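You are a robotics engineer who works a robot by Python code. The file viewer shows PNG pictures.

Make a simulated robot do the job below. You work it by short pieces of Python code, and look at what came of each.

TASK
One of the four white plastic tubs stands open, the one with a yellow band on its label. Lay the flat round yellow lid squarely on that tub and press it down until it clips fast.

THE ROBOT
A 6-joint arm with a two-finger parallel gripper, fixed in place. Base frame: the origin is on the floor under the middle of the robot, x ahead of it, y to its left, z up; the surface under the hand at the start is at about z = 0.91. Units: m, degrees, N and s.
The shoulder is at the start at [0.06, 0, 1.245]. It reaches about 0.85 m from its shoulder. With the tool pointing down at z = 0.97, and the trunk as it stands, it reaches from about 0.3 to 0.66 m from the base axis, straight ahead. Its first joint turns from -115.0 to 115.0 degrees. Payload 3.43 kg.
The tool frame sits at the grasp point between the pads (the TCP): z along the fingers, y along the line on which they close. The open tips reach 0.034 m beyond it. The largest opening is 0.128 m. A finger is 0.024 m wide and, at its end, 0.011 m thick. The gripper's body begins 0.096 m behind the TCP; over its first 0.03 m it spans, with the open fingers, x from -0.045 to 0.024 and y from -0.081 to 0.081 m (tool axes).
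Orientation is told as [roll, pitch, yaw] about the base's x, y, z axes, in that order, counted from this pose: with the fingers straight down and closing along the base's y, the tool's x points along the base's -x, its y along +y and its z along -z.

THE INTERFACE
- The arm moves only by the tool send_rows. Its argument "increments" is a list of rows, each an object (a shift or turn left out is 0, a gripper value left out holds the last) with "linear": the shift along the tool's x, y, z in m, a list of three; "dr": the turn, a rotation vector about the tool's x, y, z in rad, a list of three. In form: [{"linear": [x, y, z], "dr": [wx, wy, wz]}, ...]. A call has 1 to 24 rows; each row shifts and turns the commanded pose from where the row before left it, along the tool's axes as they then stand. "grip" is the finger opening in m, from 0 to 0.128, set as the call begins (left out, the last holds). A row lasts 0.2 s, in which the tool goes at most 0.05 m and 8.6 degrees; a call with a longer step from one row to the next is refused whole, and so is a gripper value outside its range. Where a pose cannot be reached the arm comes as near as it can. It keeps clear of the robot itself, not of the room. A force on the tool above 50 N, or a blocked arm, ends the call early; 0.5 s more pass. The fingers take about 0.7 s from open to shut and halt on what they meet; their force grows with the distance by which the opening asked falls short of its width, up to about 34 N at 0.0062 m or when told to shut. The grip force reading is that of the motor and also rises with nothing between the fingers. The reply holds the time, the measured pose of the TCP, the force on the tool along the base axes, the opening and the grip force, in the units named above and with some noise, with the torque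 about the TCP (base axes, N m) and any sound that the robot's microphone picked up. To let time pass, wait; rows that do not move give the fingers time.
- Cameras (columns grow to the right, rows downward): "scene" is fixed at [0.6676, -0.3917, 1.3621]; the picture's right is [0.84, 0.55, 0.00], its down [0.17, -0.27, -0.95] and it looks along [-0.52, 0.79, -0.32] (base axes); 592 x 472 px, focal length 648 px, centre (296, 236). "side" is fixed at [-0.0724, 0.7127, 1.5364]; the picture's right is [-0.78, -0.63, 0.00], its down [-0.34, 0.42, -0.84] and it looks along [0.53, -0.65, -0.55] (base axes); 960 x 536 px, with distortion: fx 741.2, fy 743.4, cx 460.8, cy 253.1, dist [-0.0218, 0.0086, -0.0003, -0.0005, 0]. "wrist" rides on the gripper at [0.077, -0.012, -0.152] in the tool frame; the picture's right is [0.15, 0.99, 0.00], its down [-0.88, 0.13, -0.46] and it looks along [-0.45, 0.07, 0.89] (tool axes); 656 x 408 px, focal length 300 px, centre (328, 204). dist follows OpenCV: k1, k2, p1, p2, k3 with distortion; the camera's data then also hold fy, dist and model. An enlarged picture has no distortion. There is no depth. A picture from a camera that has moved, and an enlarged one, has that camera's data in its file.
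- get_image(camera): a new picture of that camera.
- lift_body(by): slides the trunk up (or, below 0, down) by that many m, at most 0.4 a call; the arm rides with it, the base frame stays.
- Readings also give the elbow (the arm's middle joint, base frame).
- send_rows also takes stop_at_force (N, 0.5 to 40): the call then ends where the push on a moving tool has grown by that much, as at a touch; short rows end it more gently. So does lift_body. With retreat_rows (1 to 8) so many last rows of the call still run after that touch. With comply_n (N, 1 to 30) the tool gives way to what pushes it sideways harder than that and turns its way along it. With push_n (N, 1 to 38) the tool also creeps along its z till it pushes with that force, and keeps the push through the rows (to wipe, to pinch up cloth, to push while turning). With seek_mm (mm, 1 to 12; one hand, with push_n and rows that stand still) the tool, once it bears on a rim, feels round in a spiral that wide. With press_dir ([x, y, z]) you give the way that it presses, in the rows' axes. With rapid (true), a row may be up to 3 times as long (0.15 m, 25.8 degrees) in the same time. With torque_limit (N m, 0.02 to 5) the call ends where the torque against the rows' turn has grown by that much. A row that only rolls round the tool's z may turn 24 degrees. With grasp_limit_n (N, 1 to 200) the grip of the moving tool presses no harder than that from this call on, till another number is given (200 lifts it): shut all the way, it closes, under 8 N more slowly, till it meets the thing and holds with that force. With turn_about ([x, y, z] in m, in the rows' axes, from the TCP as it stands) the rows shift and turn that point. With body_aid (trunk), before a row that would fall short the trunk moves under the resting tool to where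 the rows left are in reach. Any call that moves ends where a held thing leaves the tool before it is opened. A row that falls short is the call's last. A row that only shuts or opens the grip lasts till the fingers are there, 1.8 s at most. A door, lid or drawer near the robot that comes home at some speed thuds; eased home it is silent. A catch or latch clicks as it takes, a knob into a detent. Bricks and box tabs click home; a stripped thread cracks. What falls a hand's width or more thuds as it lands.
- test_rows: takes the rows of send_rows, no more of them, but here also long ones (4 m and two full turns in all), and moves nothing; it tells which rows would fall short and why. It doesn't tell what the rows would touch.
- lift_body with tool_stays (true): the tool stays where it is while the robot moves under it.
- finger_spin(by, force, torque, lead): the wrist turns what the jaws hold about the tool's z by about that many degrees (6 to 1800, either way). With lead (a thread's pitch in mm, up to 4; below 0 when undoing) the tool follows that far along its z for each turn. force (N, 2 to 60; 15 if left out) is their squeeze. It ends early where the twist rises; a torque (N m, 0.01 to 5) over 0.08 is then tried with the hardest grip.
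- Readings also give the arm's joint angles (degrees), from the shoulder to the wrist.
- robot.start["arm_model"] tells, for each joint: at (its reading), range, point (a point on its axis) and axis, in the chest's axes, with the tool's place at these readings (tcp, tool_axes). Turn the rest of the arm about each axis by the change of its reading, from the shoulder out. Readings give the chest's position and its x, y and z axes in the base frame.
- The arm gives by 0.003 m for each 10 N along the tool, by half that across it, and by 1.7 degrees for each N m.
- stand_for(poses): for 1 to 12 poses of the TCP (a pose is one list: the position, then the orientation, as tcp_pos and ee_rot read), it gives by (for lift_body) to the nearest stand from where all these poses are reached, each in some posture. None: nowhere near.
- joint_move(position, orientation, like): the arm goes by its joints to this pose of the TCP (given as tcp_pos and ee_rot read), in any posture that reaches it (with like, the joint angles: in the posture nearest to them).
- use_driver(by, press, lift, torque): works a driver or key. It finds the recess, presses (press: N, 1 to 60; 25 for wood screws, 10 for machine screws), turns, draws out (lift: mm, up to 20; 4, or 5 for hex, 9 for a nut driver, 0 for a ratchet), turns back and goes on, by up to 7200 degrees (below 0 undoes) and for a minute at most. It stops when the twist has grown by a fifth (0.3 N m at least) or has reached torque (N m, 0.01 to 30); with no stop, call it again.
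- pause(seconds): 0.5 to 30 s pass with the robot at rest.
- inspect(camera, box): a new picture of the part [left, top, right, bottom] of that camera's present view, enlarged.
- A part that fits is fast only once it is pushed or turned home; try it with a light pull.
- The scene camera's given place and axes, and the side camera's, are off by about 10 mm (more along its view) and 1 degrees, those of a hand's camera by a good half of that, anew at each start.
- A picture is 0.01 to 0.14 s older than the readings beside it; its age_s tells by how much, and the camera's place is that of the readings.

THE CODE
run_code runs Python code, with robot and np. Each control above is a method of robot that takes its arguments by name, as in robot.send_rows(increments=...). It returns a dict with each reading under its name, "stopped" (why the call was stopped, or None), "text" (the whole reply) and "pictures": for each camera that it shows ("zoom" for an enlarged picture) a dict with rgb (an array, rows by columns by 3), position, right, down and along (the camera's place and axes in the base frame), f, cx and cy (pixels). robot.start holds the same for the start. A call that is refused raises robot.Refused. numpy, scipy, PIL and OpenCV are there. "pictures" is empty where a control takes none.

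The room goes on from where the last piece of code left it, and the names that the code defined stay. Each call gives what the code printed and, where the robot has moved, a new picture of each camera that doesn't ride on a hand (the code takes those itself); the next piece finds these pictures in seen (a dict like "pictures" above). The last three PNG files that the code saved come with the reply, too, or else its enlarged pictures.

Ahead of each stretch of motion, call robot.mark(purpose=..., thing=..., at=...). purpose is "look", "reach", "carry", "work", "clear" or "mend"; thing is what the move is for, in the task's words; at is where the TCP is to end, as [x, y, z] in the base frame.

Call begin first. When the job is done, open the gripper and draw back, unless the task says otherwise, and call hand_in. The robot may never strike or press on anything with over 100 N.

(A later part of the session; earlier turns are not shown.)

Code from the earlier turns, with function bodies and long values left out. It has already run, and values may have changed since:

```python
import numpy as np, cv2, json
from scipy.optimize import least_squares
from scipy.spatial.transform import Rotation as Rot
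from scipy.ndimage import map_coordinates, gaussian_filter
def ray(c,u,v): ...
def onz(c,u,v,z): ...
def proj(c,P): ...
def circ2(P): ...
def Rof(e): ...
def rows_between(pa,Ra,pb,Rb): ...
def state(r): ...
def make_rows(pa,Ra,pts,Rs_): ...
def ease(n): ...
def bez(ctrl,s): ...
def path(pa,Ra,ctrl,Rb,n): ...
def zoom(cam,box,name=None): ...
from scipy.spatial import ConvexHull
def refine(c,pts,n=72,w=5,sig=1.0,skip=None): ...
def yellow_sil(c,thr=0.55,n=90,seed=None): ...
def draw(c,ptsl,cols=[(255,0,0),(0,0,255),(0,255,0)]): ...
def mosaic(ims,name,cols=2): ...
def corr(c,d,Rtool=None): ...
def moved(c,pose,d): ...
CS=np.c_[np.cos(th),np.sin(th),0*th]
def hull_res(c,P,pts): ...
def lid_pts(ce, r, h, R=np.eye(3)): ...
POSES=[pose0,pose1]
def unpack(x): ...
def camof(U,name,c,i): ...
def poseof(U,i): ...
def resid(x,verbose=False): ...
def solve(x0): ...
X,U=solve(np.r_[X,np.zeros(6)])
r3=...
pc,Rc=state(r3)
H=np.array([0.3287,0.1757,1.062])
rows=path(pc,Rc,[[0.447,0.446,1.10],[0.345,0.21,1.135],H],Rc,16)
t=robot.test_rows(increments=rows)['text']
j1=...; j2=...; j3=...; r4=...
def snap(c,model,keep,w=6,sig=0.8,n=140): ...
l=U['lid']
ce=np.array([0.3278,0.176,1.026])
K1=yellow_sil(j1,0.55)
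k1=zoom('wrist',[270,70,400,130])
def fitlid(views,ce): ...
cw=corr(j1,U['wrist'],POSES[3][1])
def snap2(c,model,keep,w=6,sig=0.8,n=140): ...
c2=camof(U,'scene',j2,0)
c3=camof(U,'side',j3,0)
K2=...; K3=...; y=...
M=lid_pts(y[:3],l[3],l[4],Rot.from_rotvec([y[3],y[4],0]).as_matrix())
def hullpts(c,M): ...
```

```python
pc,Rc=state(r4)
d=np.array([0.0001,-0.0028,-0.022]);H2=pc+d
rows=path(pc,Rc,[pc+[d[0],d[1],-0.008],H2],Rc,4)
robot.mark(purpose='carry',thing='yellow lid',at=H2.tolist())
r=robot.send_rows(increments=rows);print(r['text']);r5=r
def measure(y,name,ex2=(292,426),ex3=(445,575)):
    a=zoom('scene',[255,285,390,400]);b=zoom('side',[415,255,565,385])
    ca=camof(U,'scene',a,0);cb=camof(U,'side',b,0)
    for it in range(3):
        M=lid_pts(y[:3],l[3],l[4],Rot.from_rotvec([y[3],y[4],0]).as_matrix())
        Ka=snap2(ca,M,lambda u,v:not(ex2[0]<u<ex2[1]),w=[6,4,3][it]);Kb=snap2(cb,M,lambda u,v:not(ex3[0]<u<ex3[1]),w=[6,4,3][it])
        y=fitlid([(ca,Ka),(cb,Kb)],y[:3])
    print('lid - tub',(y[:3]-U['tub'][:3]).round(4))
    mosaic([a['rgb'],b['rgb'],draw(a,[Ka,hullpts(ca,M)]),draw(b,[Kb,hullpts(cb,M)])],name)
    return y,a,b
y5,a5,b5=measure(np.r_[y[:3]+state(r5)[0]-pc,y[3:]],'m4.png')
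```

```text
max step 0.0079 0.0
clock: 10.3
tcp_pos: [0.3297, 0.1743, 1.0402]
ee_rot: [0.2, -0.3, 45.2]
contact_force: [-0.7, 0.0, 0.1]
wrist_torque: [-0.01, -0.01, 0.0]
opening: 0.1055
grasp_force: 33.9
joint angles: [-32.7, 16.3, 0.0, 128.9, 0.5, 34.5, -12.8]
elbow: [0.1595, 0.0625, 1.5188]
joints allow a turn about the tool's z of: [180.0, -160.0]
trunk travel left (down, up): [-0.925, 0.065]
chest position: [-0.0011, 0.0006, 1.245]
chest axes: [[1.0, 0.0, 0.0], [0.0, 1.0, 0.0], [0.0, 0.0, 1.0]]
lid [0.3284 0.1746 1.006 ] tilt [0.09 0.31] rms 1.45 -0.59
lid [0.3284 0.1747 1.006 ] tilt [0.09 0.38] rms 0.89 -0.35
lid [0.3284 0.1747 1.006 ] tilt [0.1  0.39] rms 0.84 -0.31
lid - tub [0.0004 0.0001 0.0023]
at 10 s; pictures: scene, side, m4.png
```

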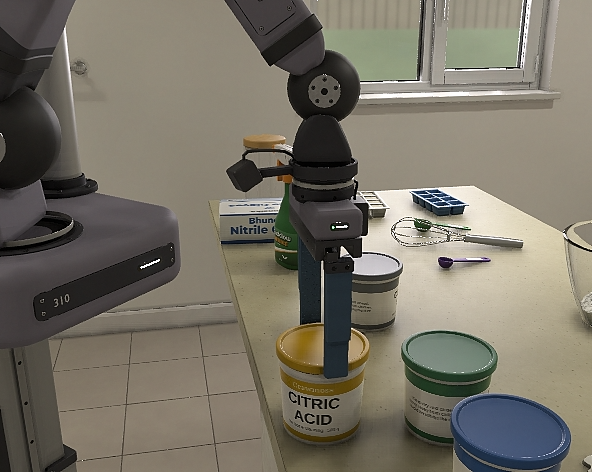

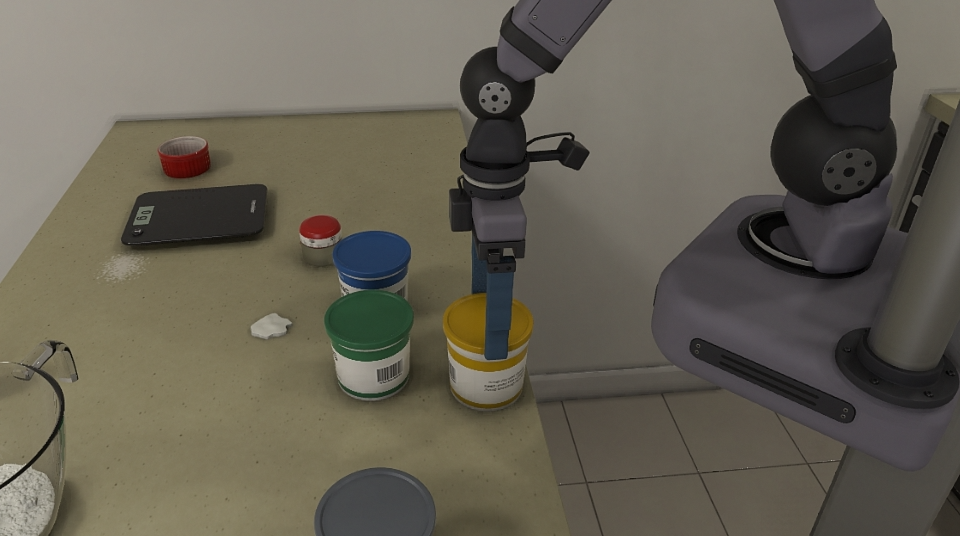

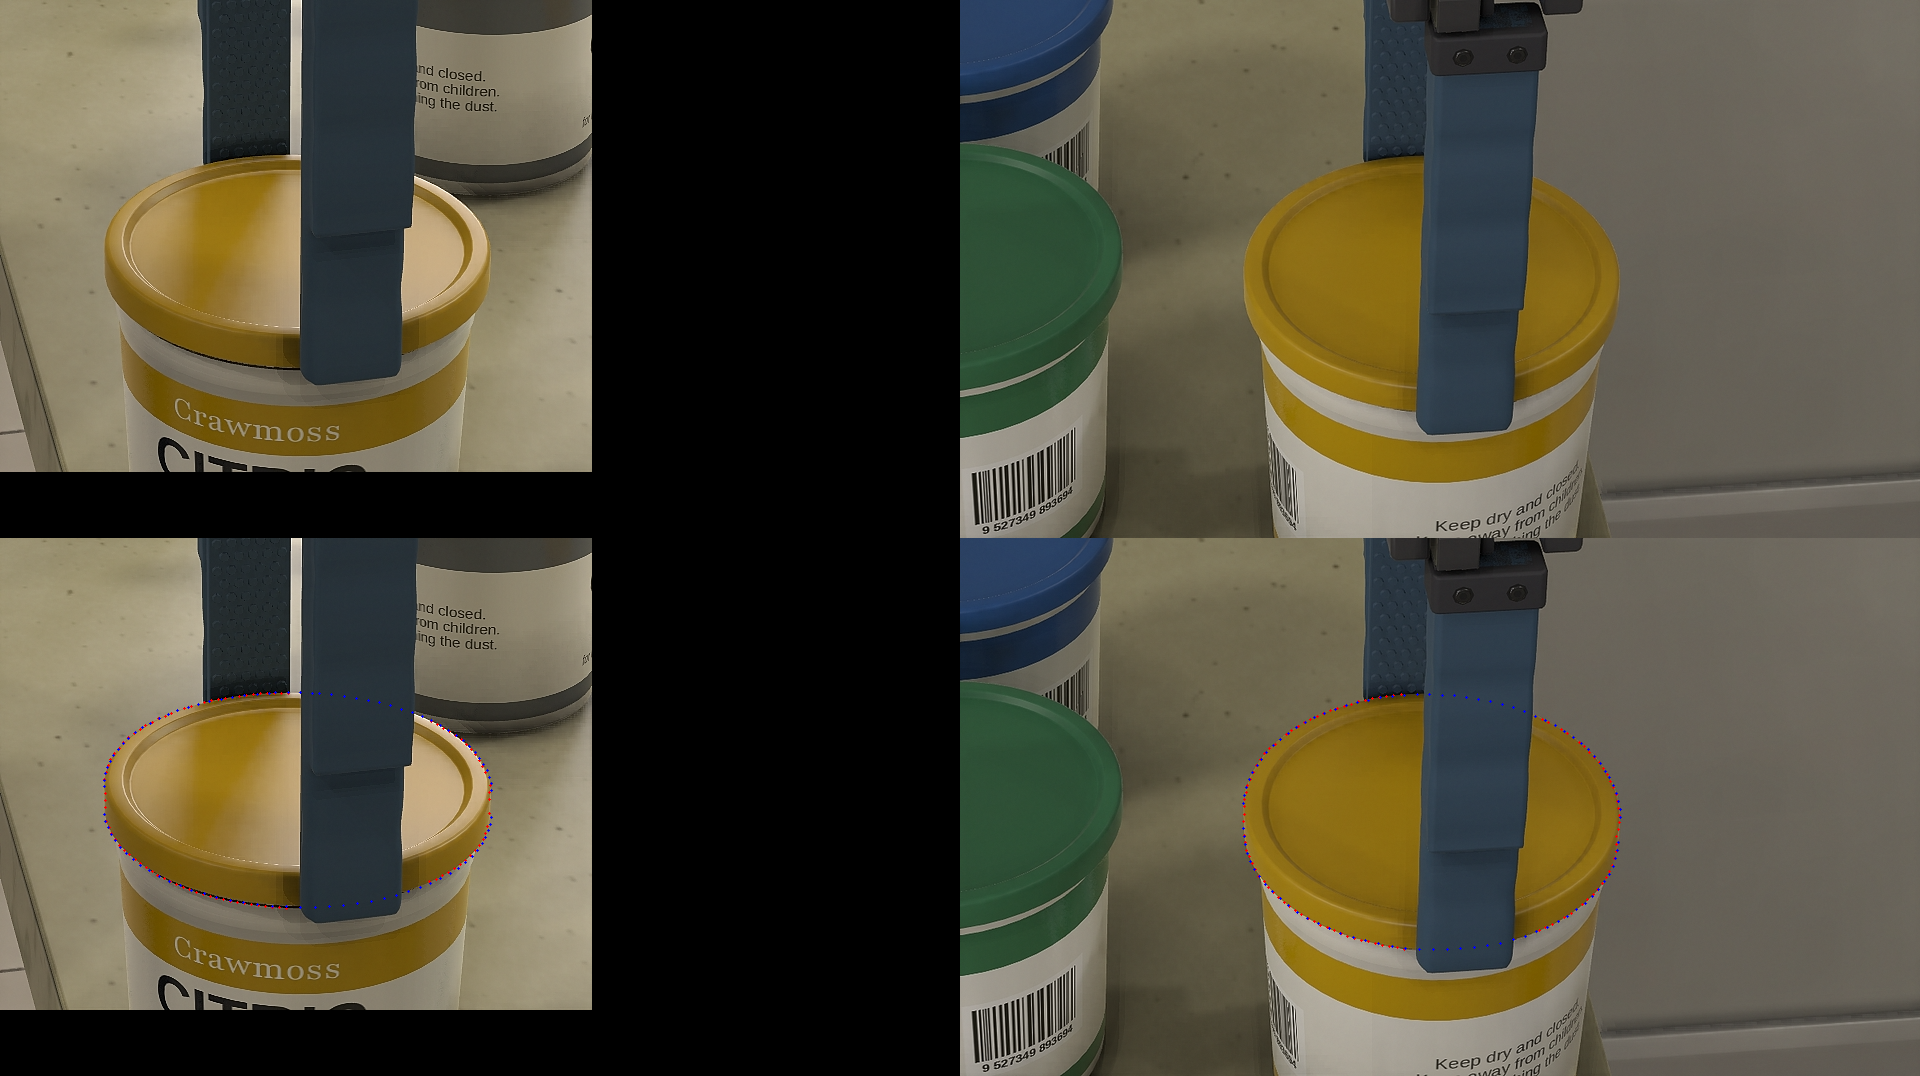

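```python
pc,Rc=state(r5)
dn=Rc.T@np.array([0,0,-1.])
rows=[{'linear':(Rc.T@np.array([-0.0003,0,-0.002])).tolist()}]+[{'linear':(dn*0.002).tolist()} for i in range(10)]
robot.mark(purpose='work',thing='yellow lid',at=(pc+[0,0,-0.009]).tolist())
r=robot.send_rows(increments=rows,stop_at_force=30);print(r['text']);r6=r
y6,a6,b6=measure(np.r_[y5[:3]+[0,0,max(state(r6)[0][2]-pc[2],-0.009)],y5[3:]],'m5.png')
```

```text
clock: 13.1
tcp_pos: [0.3295, 0.1757, 1.0323]
ee_rot: [0.1, -0.5, 45.1]
contact_force: [0.6, 0.6, 3.8]
wrist_torque: [-0.02, -0.03, -0.03]
opening: 0.1055
grasp_force: 34.4
joint angles: [-32.8, 17.7, 0.0, 128.9, 0.4, 32.9, -12.7]
elbow: [0.1626, 0.0692, 1.5193]
joints allow a turn about the tool's z of: [180.0, -160.0]
trunk travel left (down, up): [-0.925, 0.065]
chest position: [-0.0001, -0.0002, 1.2446]
chest axes: [[1.0, 0.0, 0.0006], [0.0, 1.0, 0.0004], [-0.0006, -0.0004, 1.0]]
heard: snap
stopped in row 11: the force on the tool changed by as much as was asked; the commanded pose now lies on the row's line, as far along as the tool got
lid [0.3289 0.1754 0.998 ] tilt [-0.05  0.02] rms 1.42 -0.37
lid [0.3289 0.1754 0.9981] tilt [-0.14  0.09] rms 0.82 -0.52
lid [0.3289 0.1754 0.9981] tilt [-0.1   0.04] rms 0.66 -0.53
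lid - tub [ 0.0009  0.0008 -0.0057]
at 13 s; pictures: scene, side, m5.png
```

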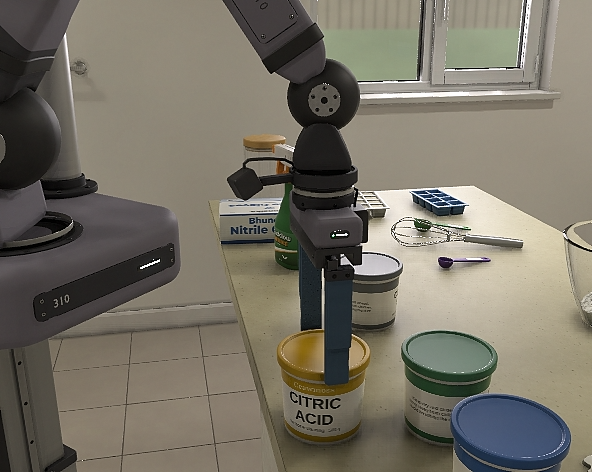

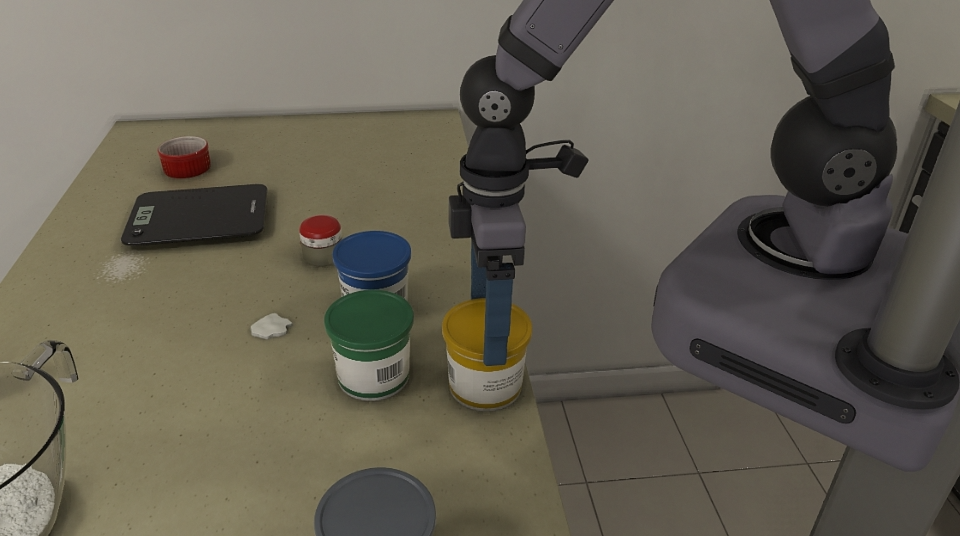

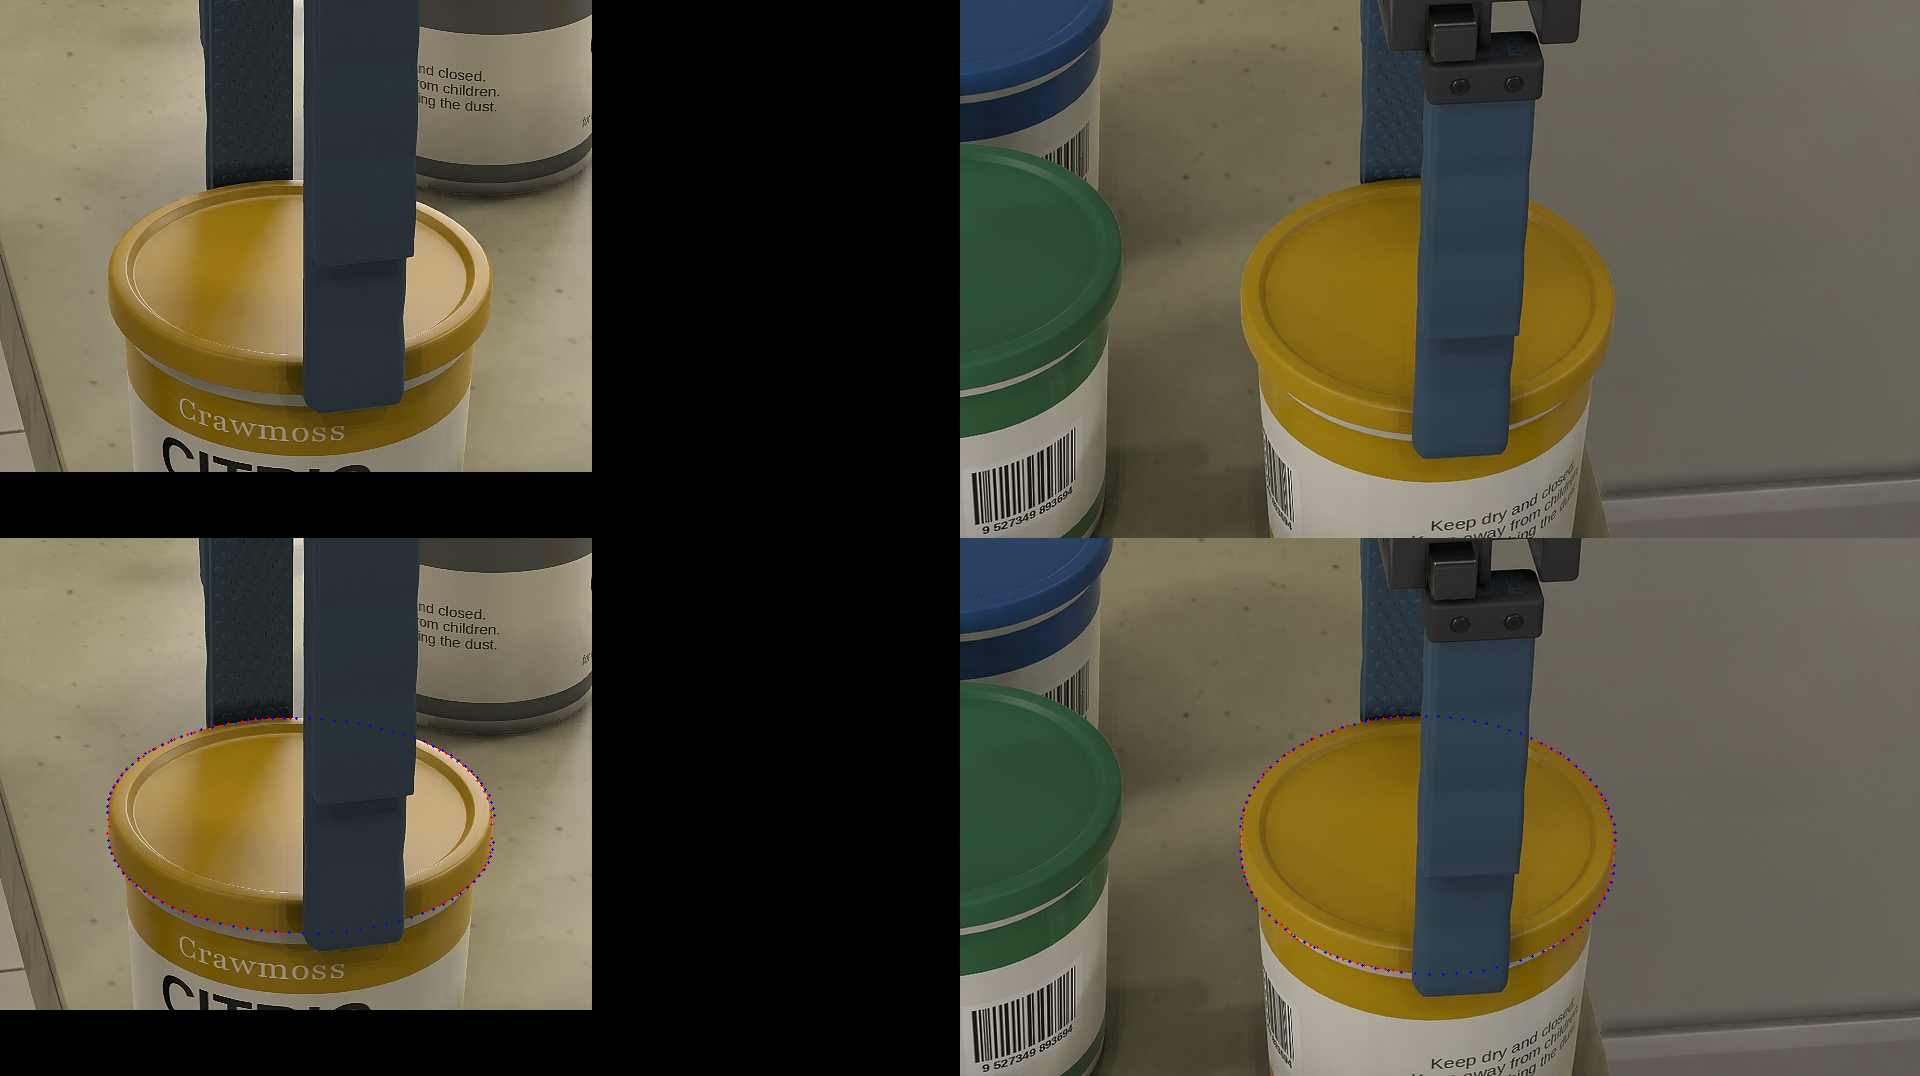

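```python
pc,Rc=state(r6)
up=Rc.T@np.array([0,0,1.])
pre=zoom('scene',[260,320,380,455])
robot.mark(purpose='work',thing='yellow lid',at=(pc+[0,0,0.004]).tolist())
r=robot.send_rows(increments=[{'linear':(up*0.002).tolist()},{'linear':(up*0.002).tolist()},{'linear':(up*0.0015).tolist()},{},{}],stop_at_force=14);print(r['text']);r7=r
post=zoom('scene',[260,320,380,455])
mosaic([pre['rgb'],post['rgb']],'m6.png')
def shift(a,b,box):
    A=cv2.cvtColor(a['rgb'],cv2.COLOR_RGB2GRAY);B=cv2.cvtColor(b['rgb'],cv2.COLOR_RGB2GRAY)
    m=cv2.matchTemplate(B,A[box[1]:box[3],box[0]:box[2]],cv2.TM_CCOEFF_NORMED);_,s,_,lo=cv2.minMaxLoc(m);return lo[0]-box[0],lo[1]-box[1],round(s,3)
print('label shift px',shift(pre,post,(190,260,360,380)),'lid shift px',shift(pre,post,(135,50,270,175)),'px/mm',pre['f']/760)
```

```text
clock: 14.3
tcp_pos: [0.3287, 0.1733, 1.0368]
ee_rot: [0.2, -0.4, 45.2]
contact_force: [0.3, -0.1, -2.4]
mean force: [-0.25, 0.01, -1.27]
wrist_torque: [0.03, 0.0, 0.0]
opening: 0.1055
grasp_force: 33.9
joint angles: [-32.7, 16.9, 0.0, 129.0, 0.5, 33.7, -12.9]
elbow: [0.1605, 0.0657, 1.5191]
joints allow a turn about the tool's z of: [180.0, -160.0]
trunk travel left (down, up): [-0.925, 0.065]
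chest position: [0.0006, 0.0002, 1.2456]
chest axes: [[1.0, 0.0, -0.0001], [0.0, 1.0, -0.0001], [0.0001, 0.0001, 1.0]]
label shift px (-3, -10, 0.965) lid shift px (-3, -10, 0.956) px/mm 2.982894736842105
at 14 s; pictures: scene, side, m6.png
```

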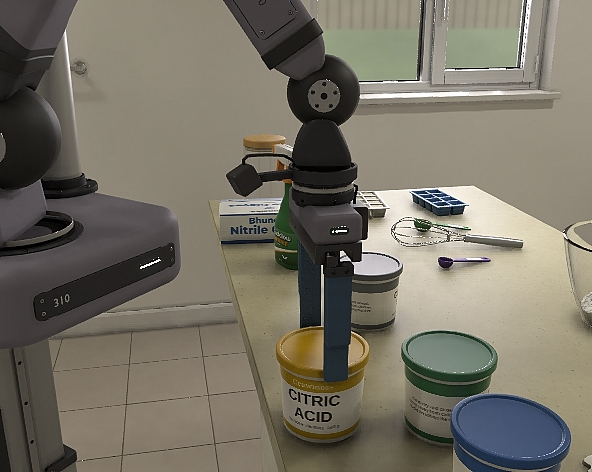

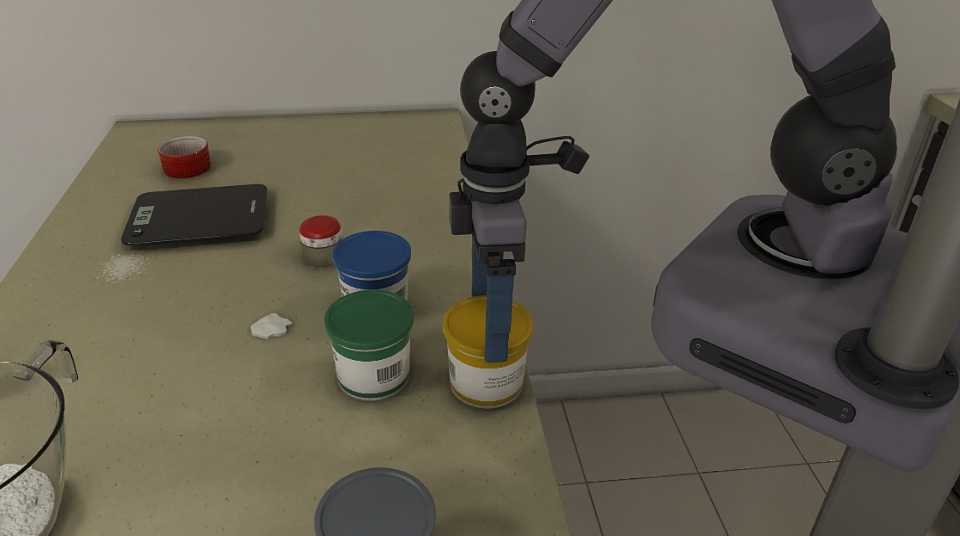

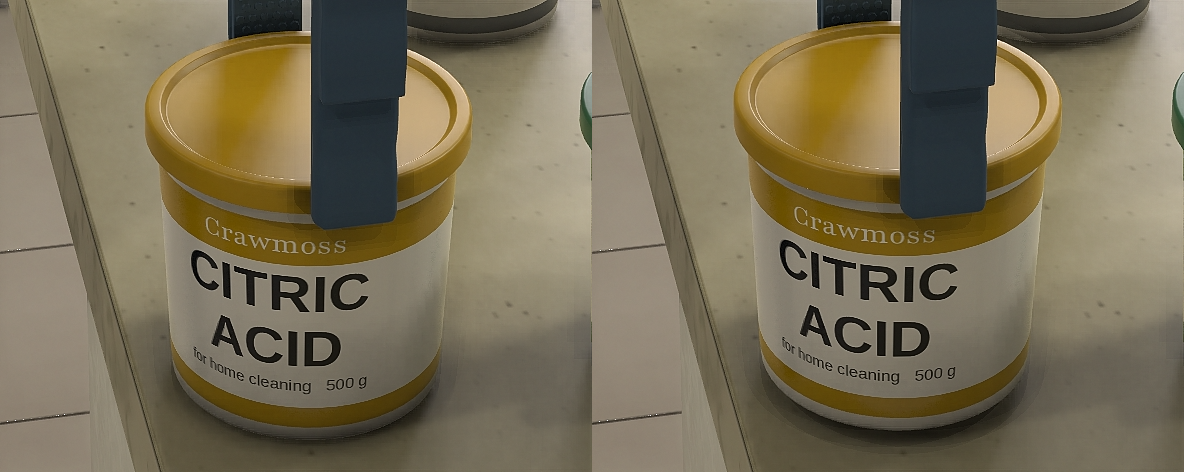

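```python
pc,Rc=state(r7)
robot.mark(purpose='work',thing='tub with the yellow lid',at=(pc+[0,0,-0.0045]).tolist())
r=robot.send_rows(increments=[{'linear':(-up*0.0025).tolist()},{'linear':(-up*0.002).tolist()},{'linear':(-up*0.001).tolist()}]);print(r['text']);r8=r
if r['contact_force'][2]>0.5:
    pc,Rc=state(r8)
    E=pc+[0,0,0.13]
    robot.mark(purpose='clear',thing='yellow lid',at=E.tolist())
    rows=[{},{},{}]+path(pc,Rc,[E],Rc,7)
    r=robot.send_rows(increments=rows,grip=0.128);print(r['text']);r9=r
    e1=zoom('scene',[255,310,520,460],'e1');e2=zoom('side',[310,275,550,420],'e2');e3=zoom('wrist',[200,30,460,250],'e3')
```

```text
clock: 15.1
tcp_pos: [0.3287, 0.1742, 1.0318]
ee_rot: [0.1, -0.3, 44.9]
contact_force: [-0.9, -1.2, 3.2]
wrist_torque: [-0.02, -0.02, -0.01]
opening: 0.1055
grasp_force: 33.7
joint angles: [-32.7, 17.6, 0.0, 129.1, 0.4, 32.9, -12.8]
elbow: [0.1639, 0.0651, 1.5194]
joints allow a turn about the tool's z of: [180.0, -160.0]
trunk travel left (down, up): [-0.925, 0.065]
chest position: [0.0002, -0.0, 1.2457]
chest axes: [[1.0, 0.0, 0.0002], [0.0, 1.0, 0.0001], [-0.0002, -0.0001, 1.0]]
max step 0.0289 0.0
clock: 17.7
tcp_pos: [0.3281, 0.1741, 1.1614]
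ee_rot: [0.1, -0.4, 44.9]
contact_force: [-0.1, -0.4, 0.4]
wrist_torque: [0.03, 0.04, 0.0]
opening: 0.1281
grasp_force: 0.0
joint angles: [-32.9, 1.3, 0.0, 120.3, 0.2, 58.0, -12.4]
elbow: [0.0962, 0.021, 1.5421]
joints allow a turn about the tool's z of: [180.0, -160.0]
trunk travel left (down, up): [-0.925, 0.065]
chest position: [0.0003, 0.0001, 1.2456]
chest axes: [[1.0, 0.0, 0.0002], [0.0, 1.0, 0.0], [-0.0002, 0.0, 1.0]]
at 18 s; pictures: scene, side, e1.png, e2.png, e3.png
```

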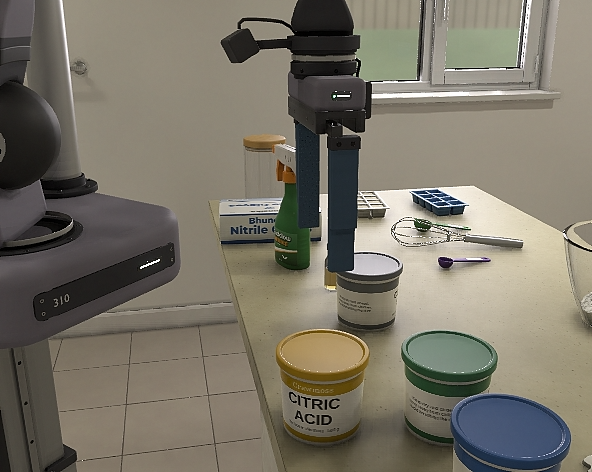

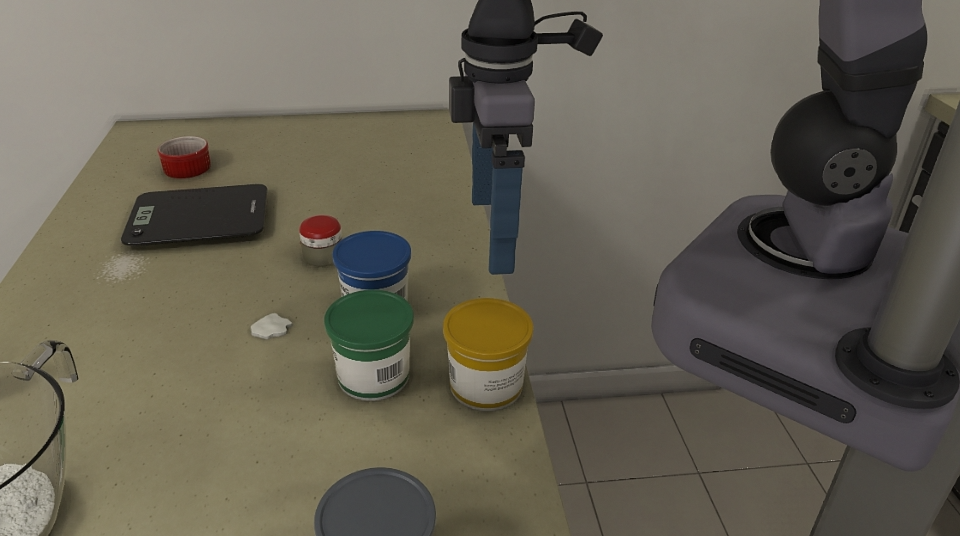

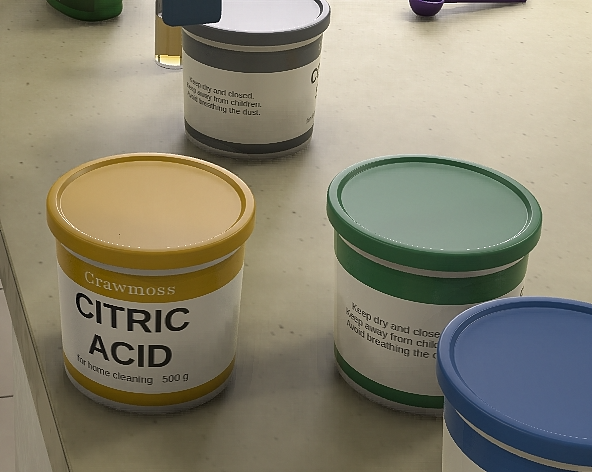

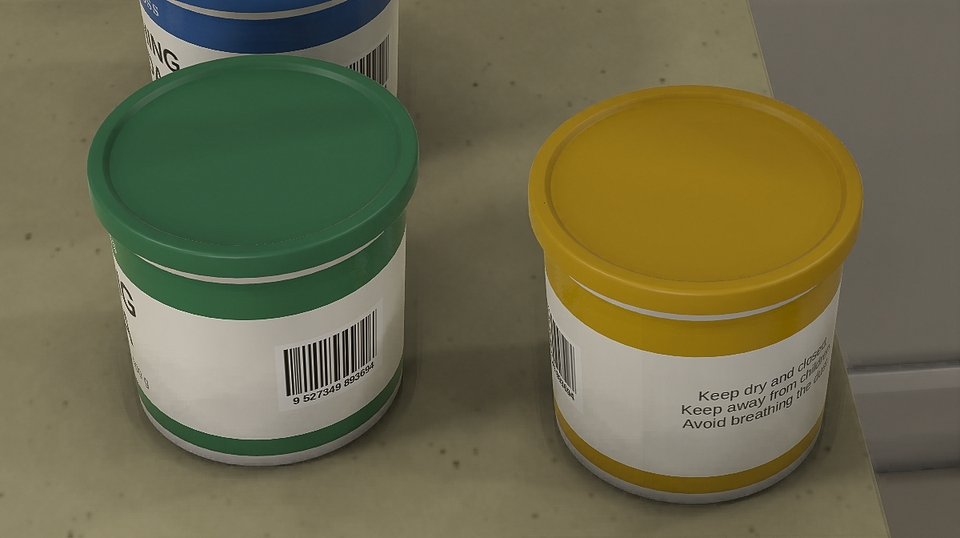

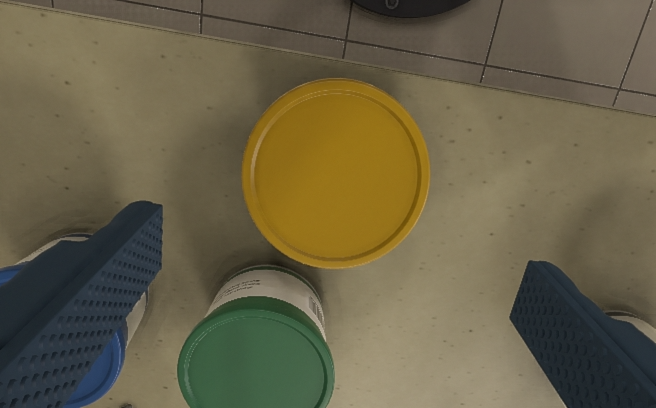

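```python
y9,a9,b9=measure(np.r_[0.3278,0.1745,0.998,0,0],'m9.png',ex2=(0,0),ex3=(0,0))
```

```text
lid [0.3281 0.1746 0.9978] tilt [-0.38 -0.15] rms 1.48 0.14
lid [0.3281 0.1746 0.9979] tilt [-0.34 -0.08] rms 1.37 0.11
lid [0.3282 0.1745 0.998 ] tilt [-0.19  0.06] rms 0.94 -0.25
lid - tub [ 0.0002 -0.0001 -0.0057]
at 18 s; pictures: m9.png
```

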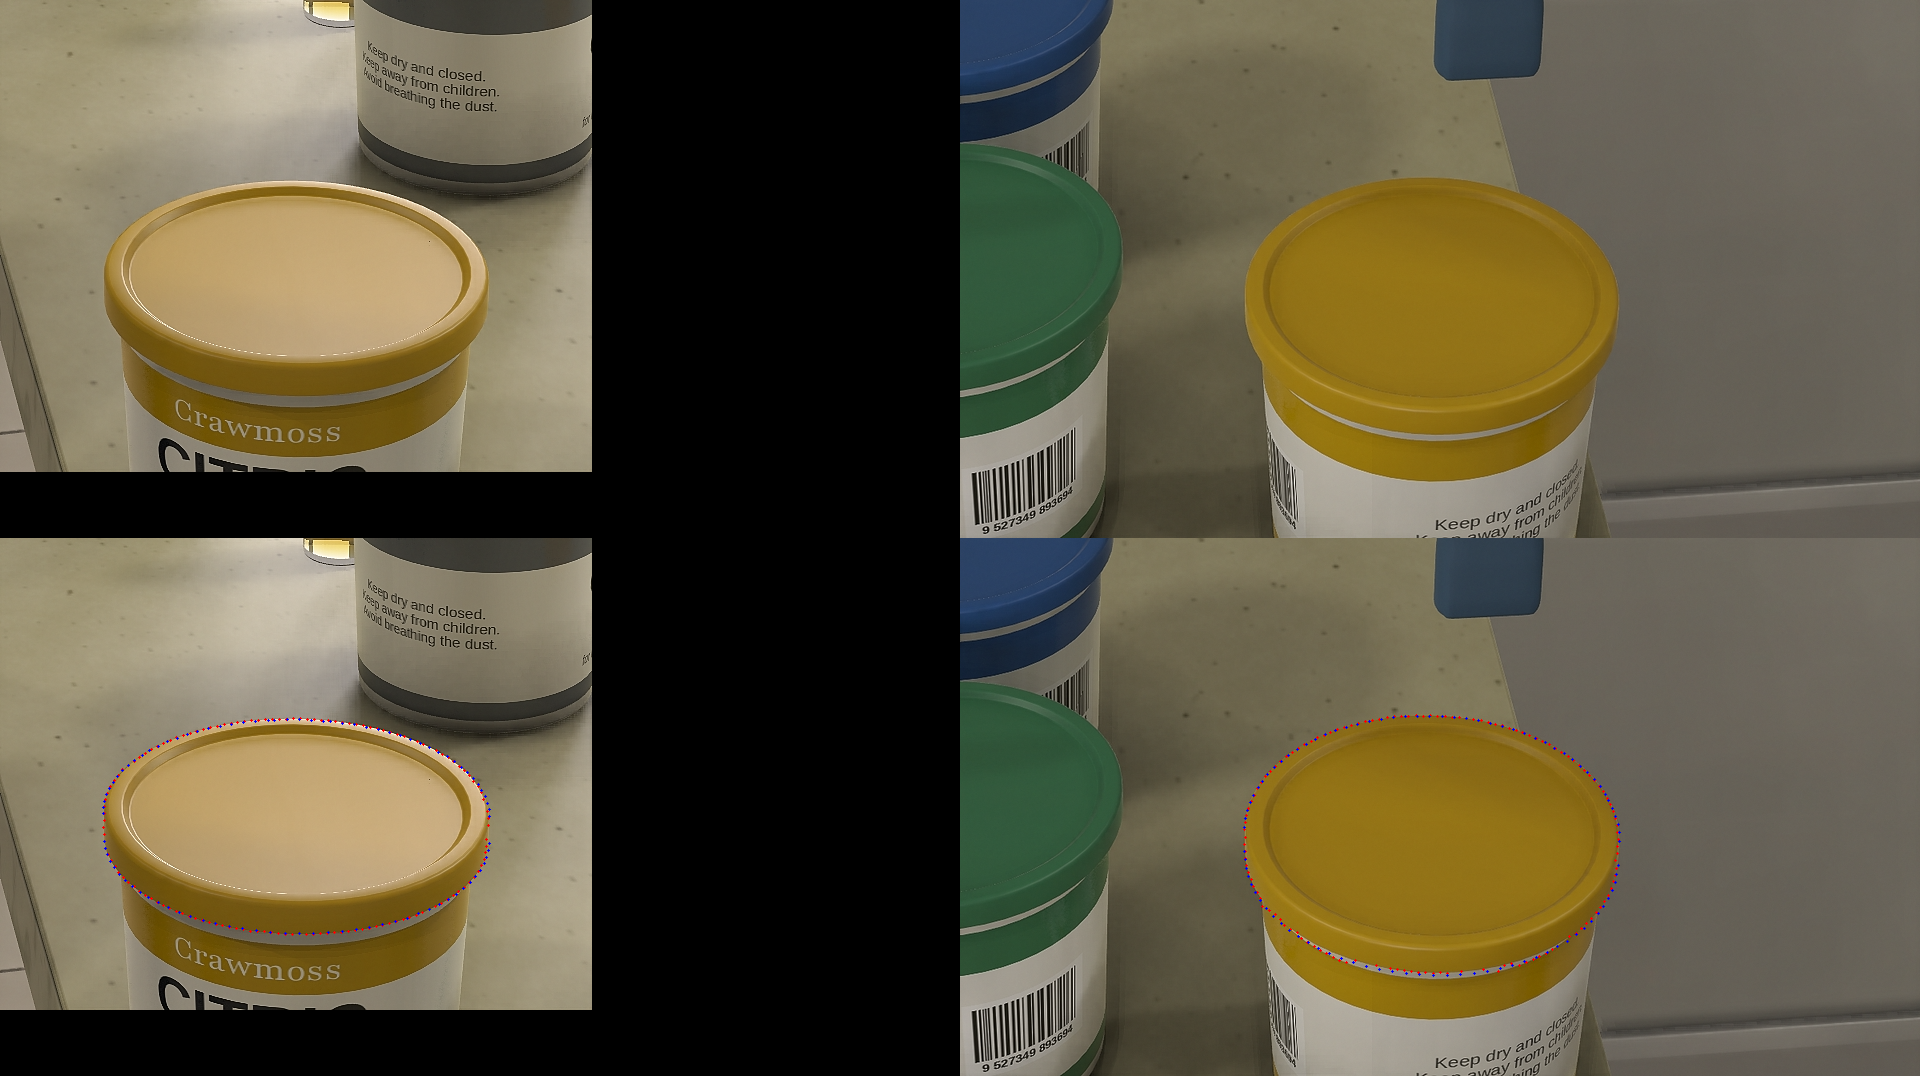

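Request:
hand_in()

```text
Handed in.
```

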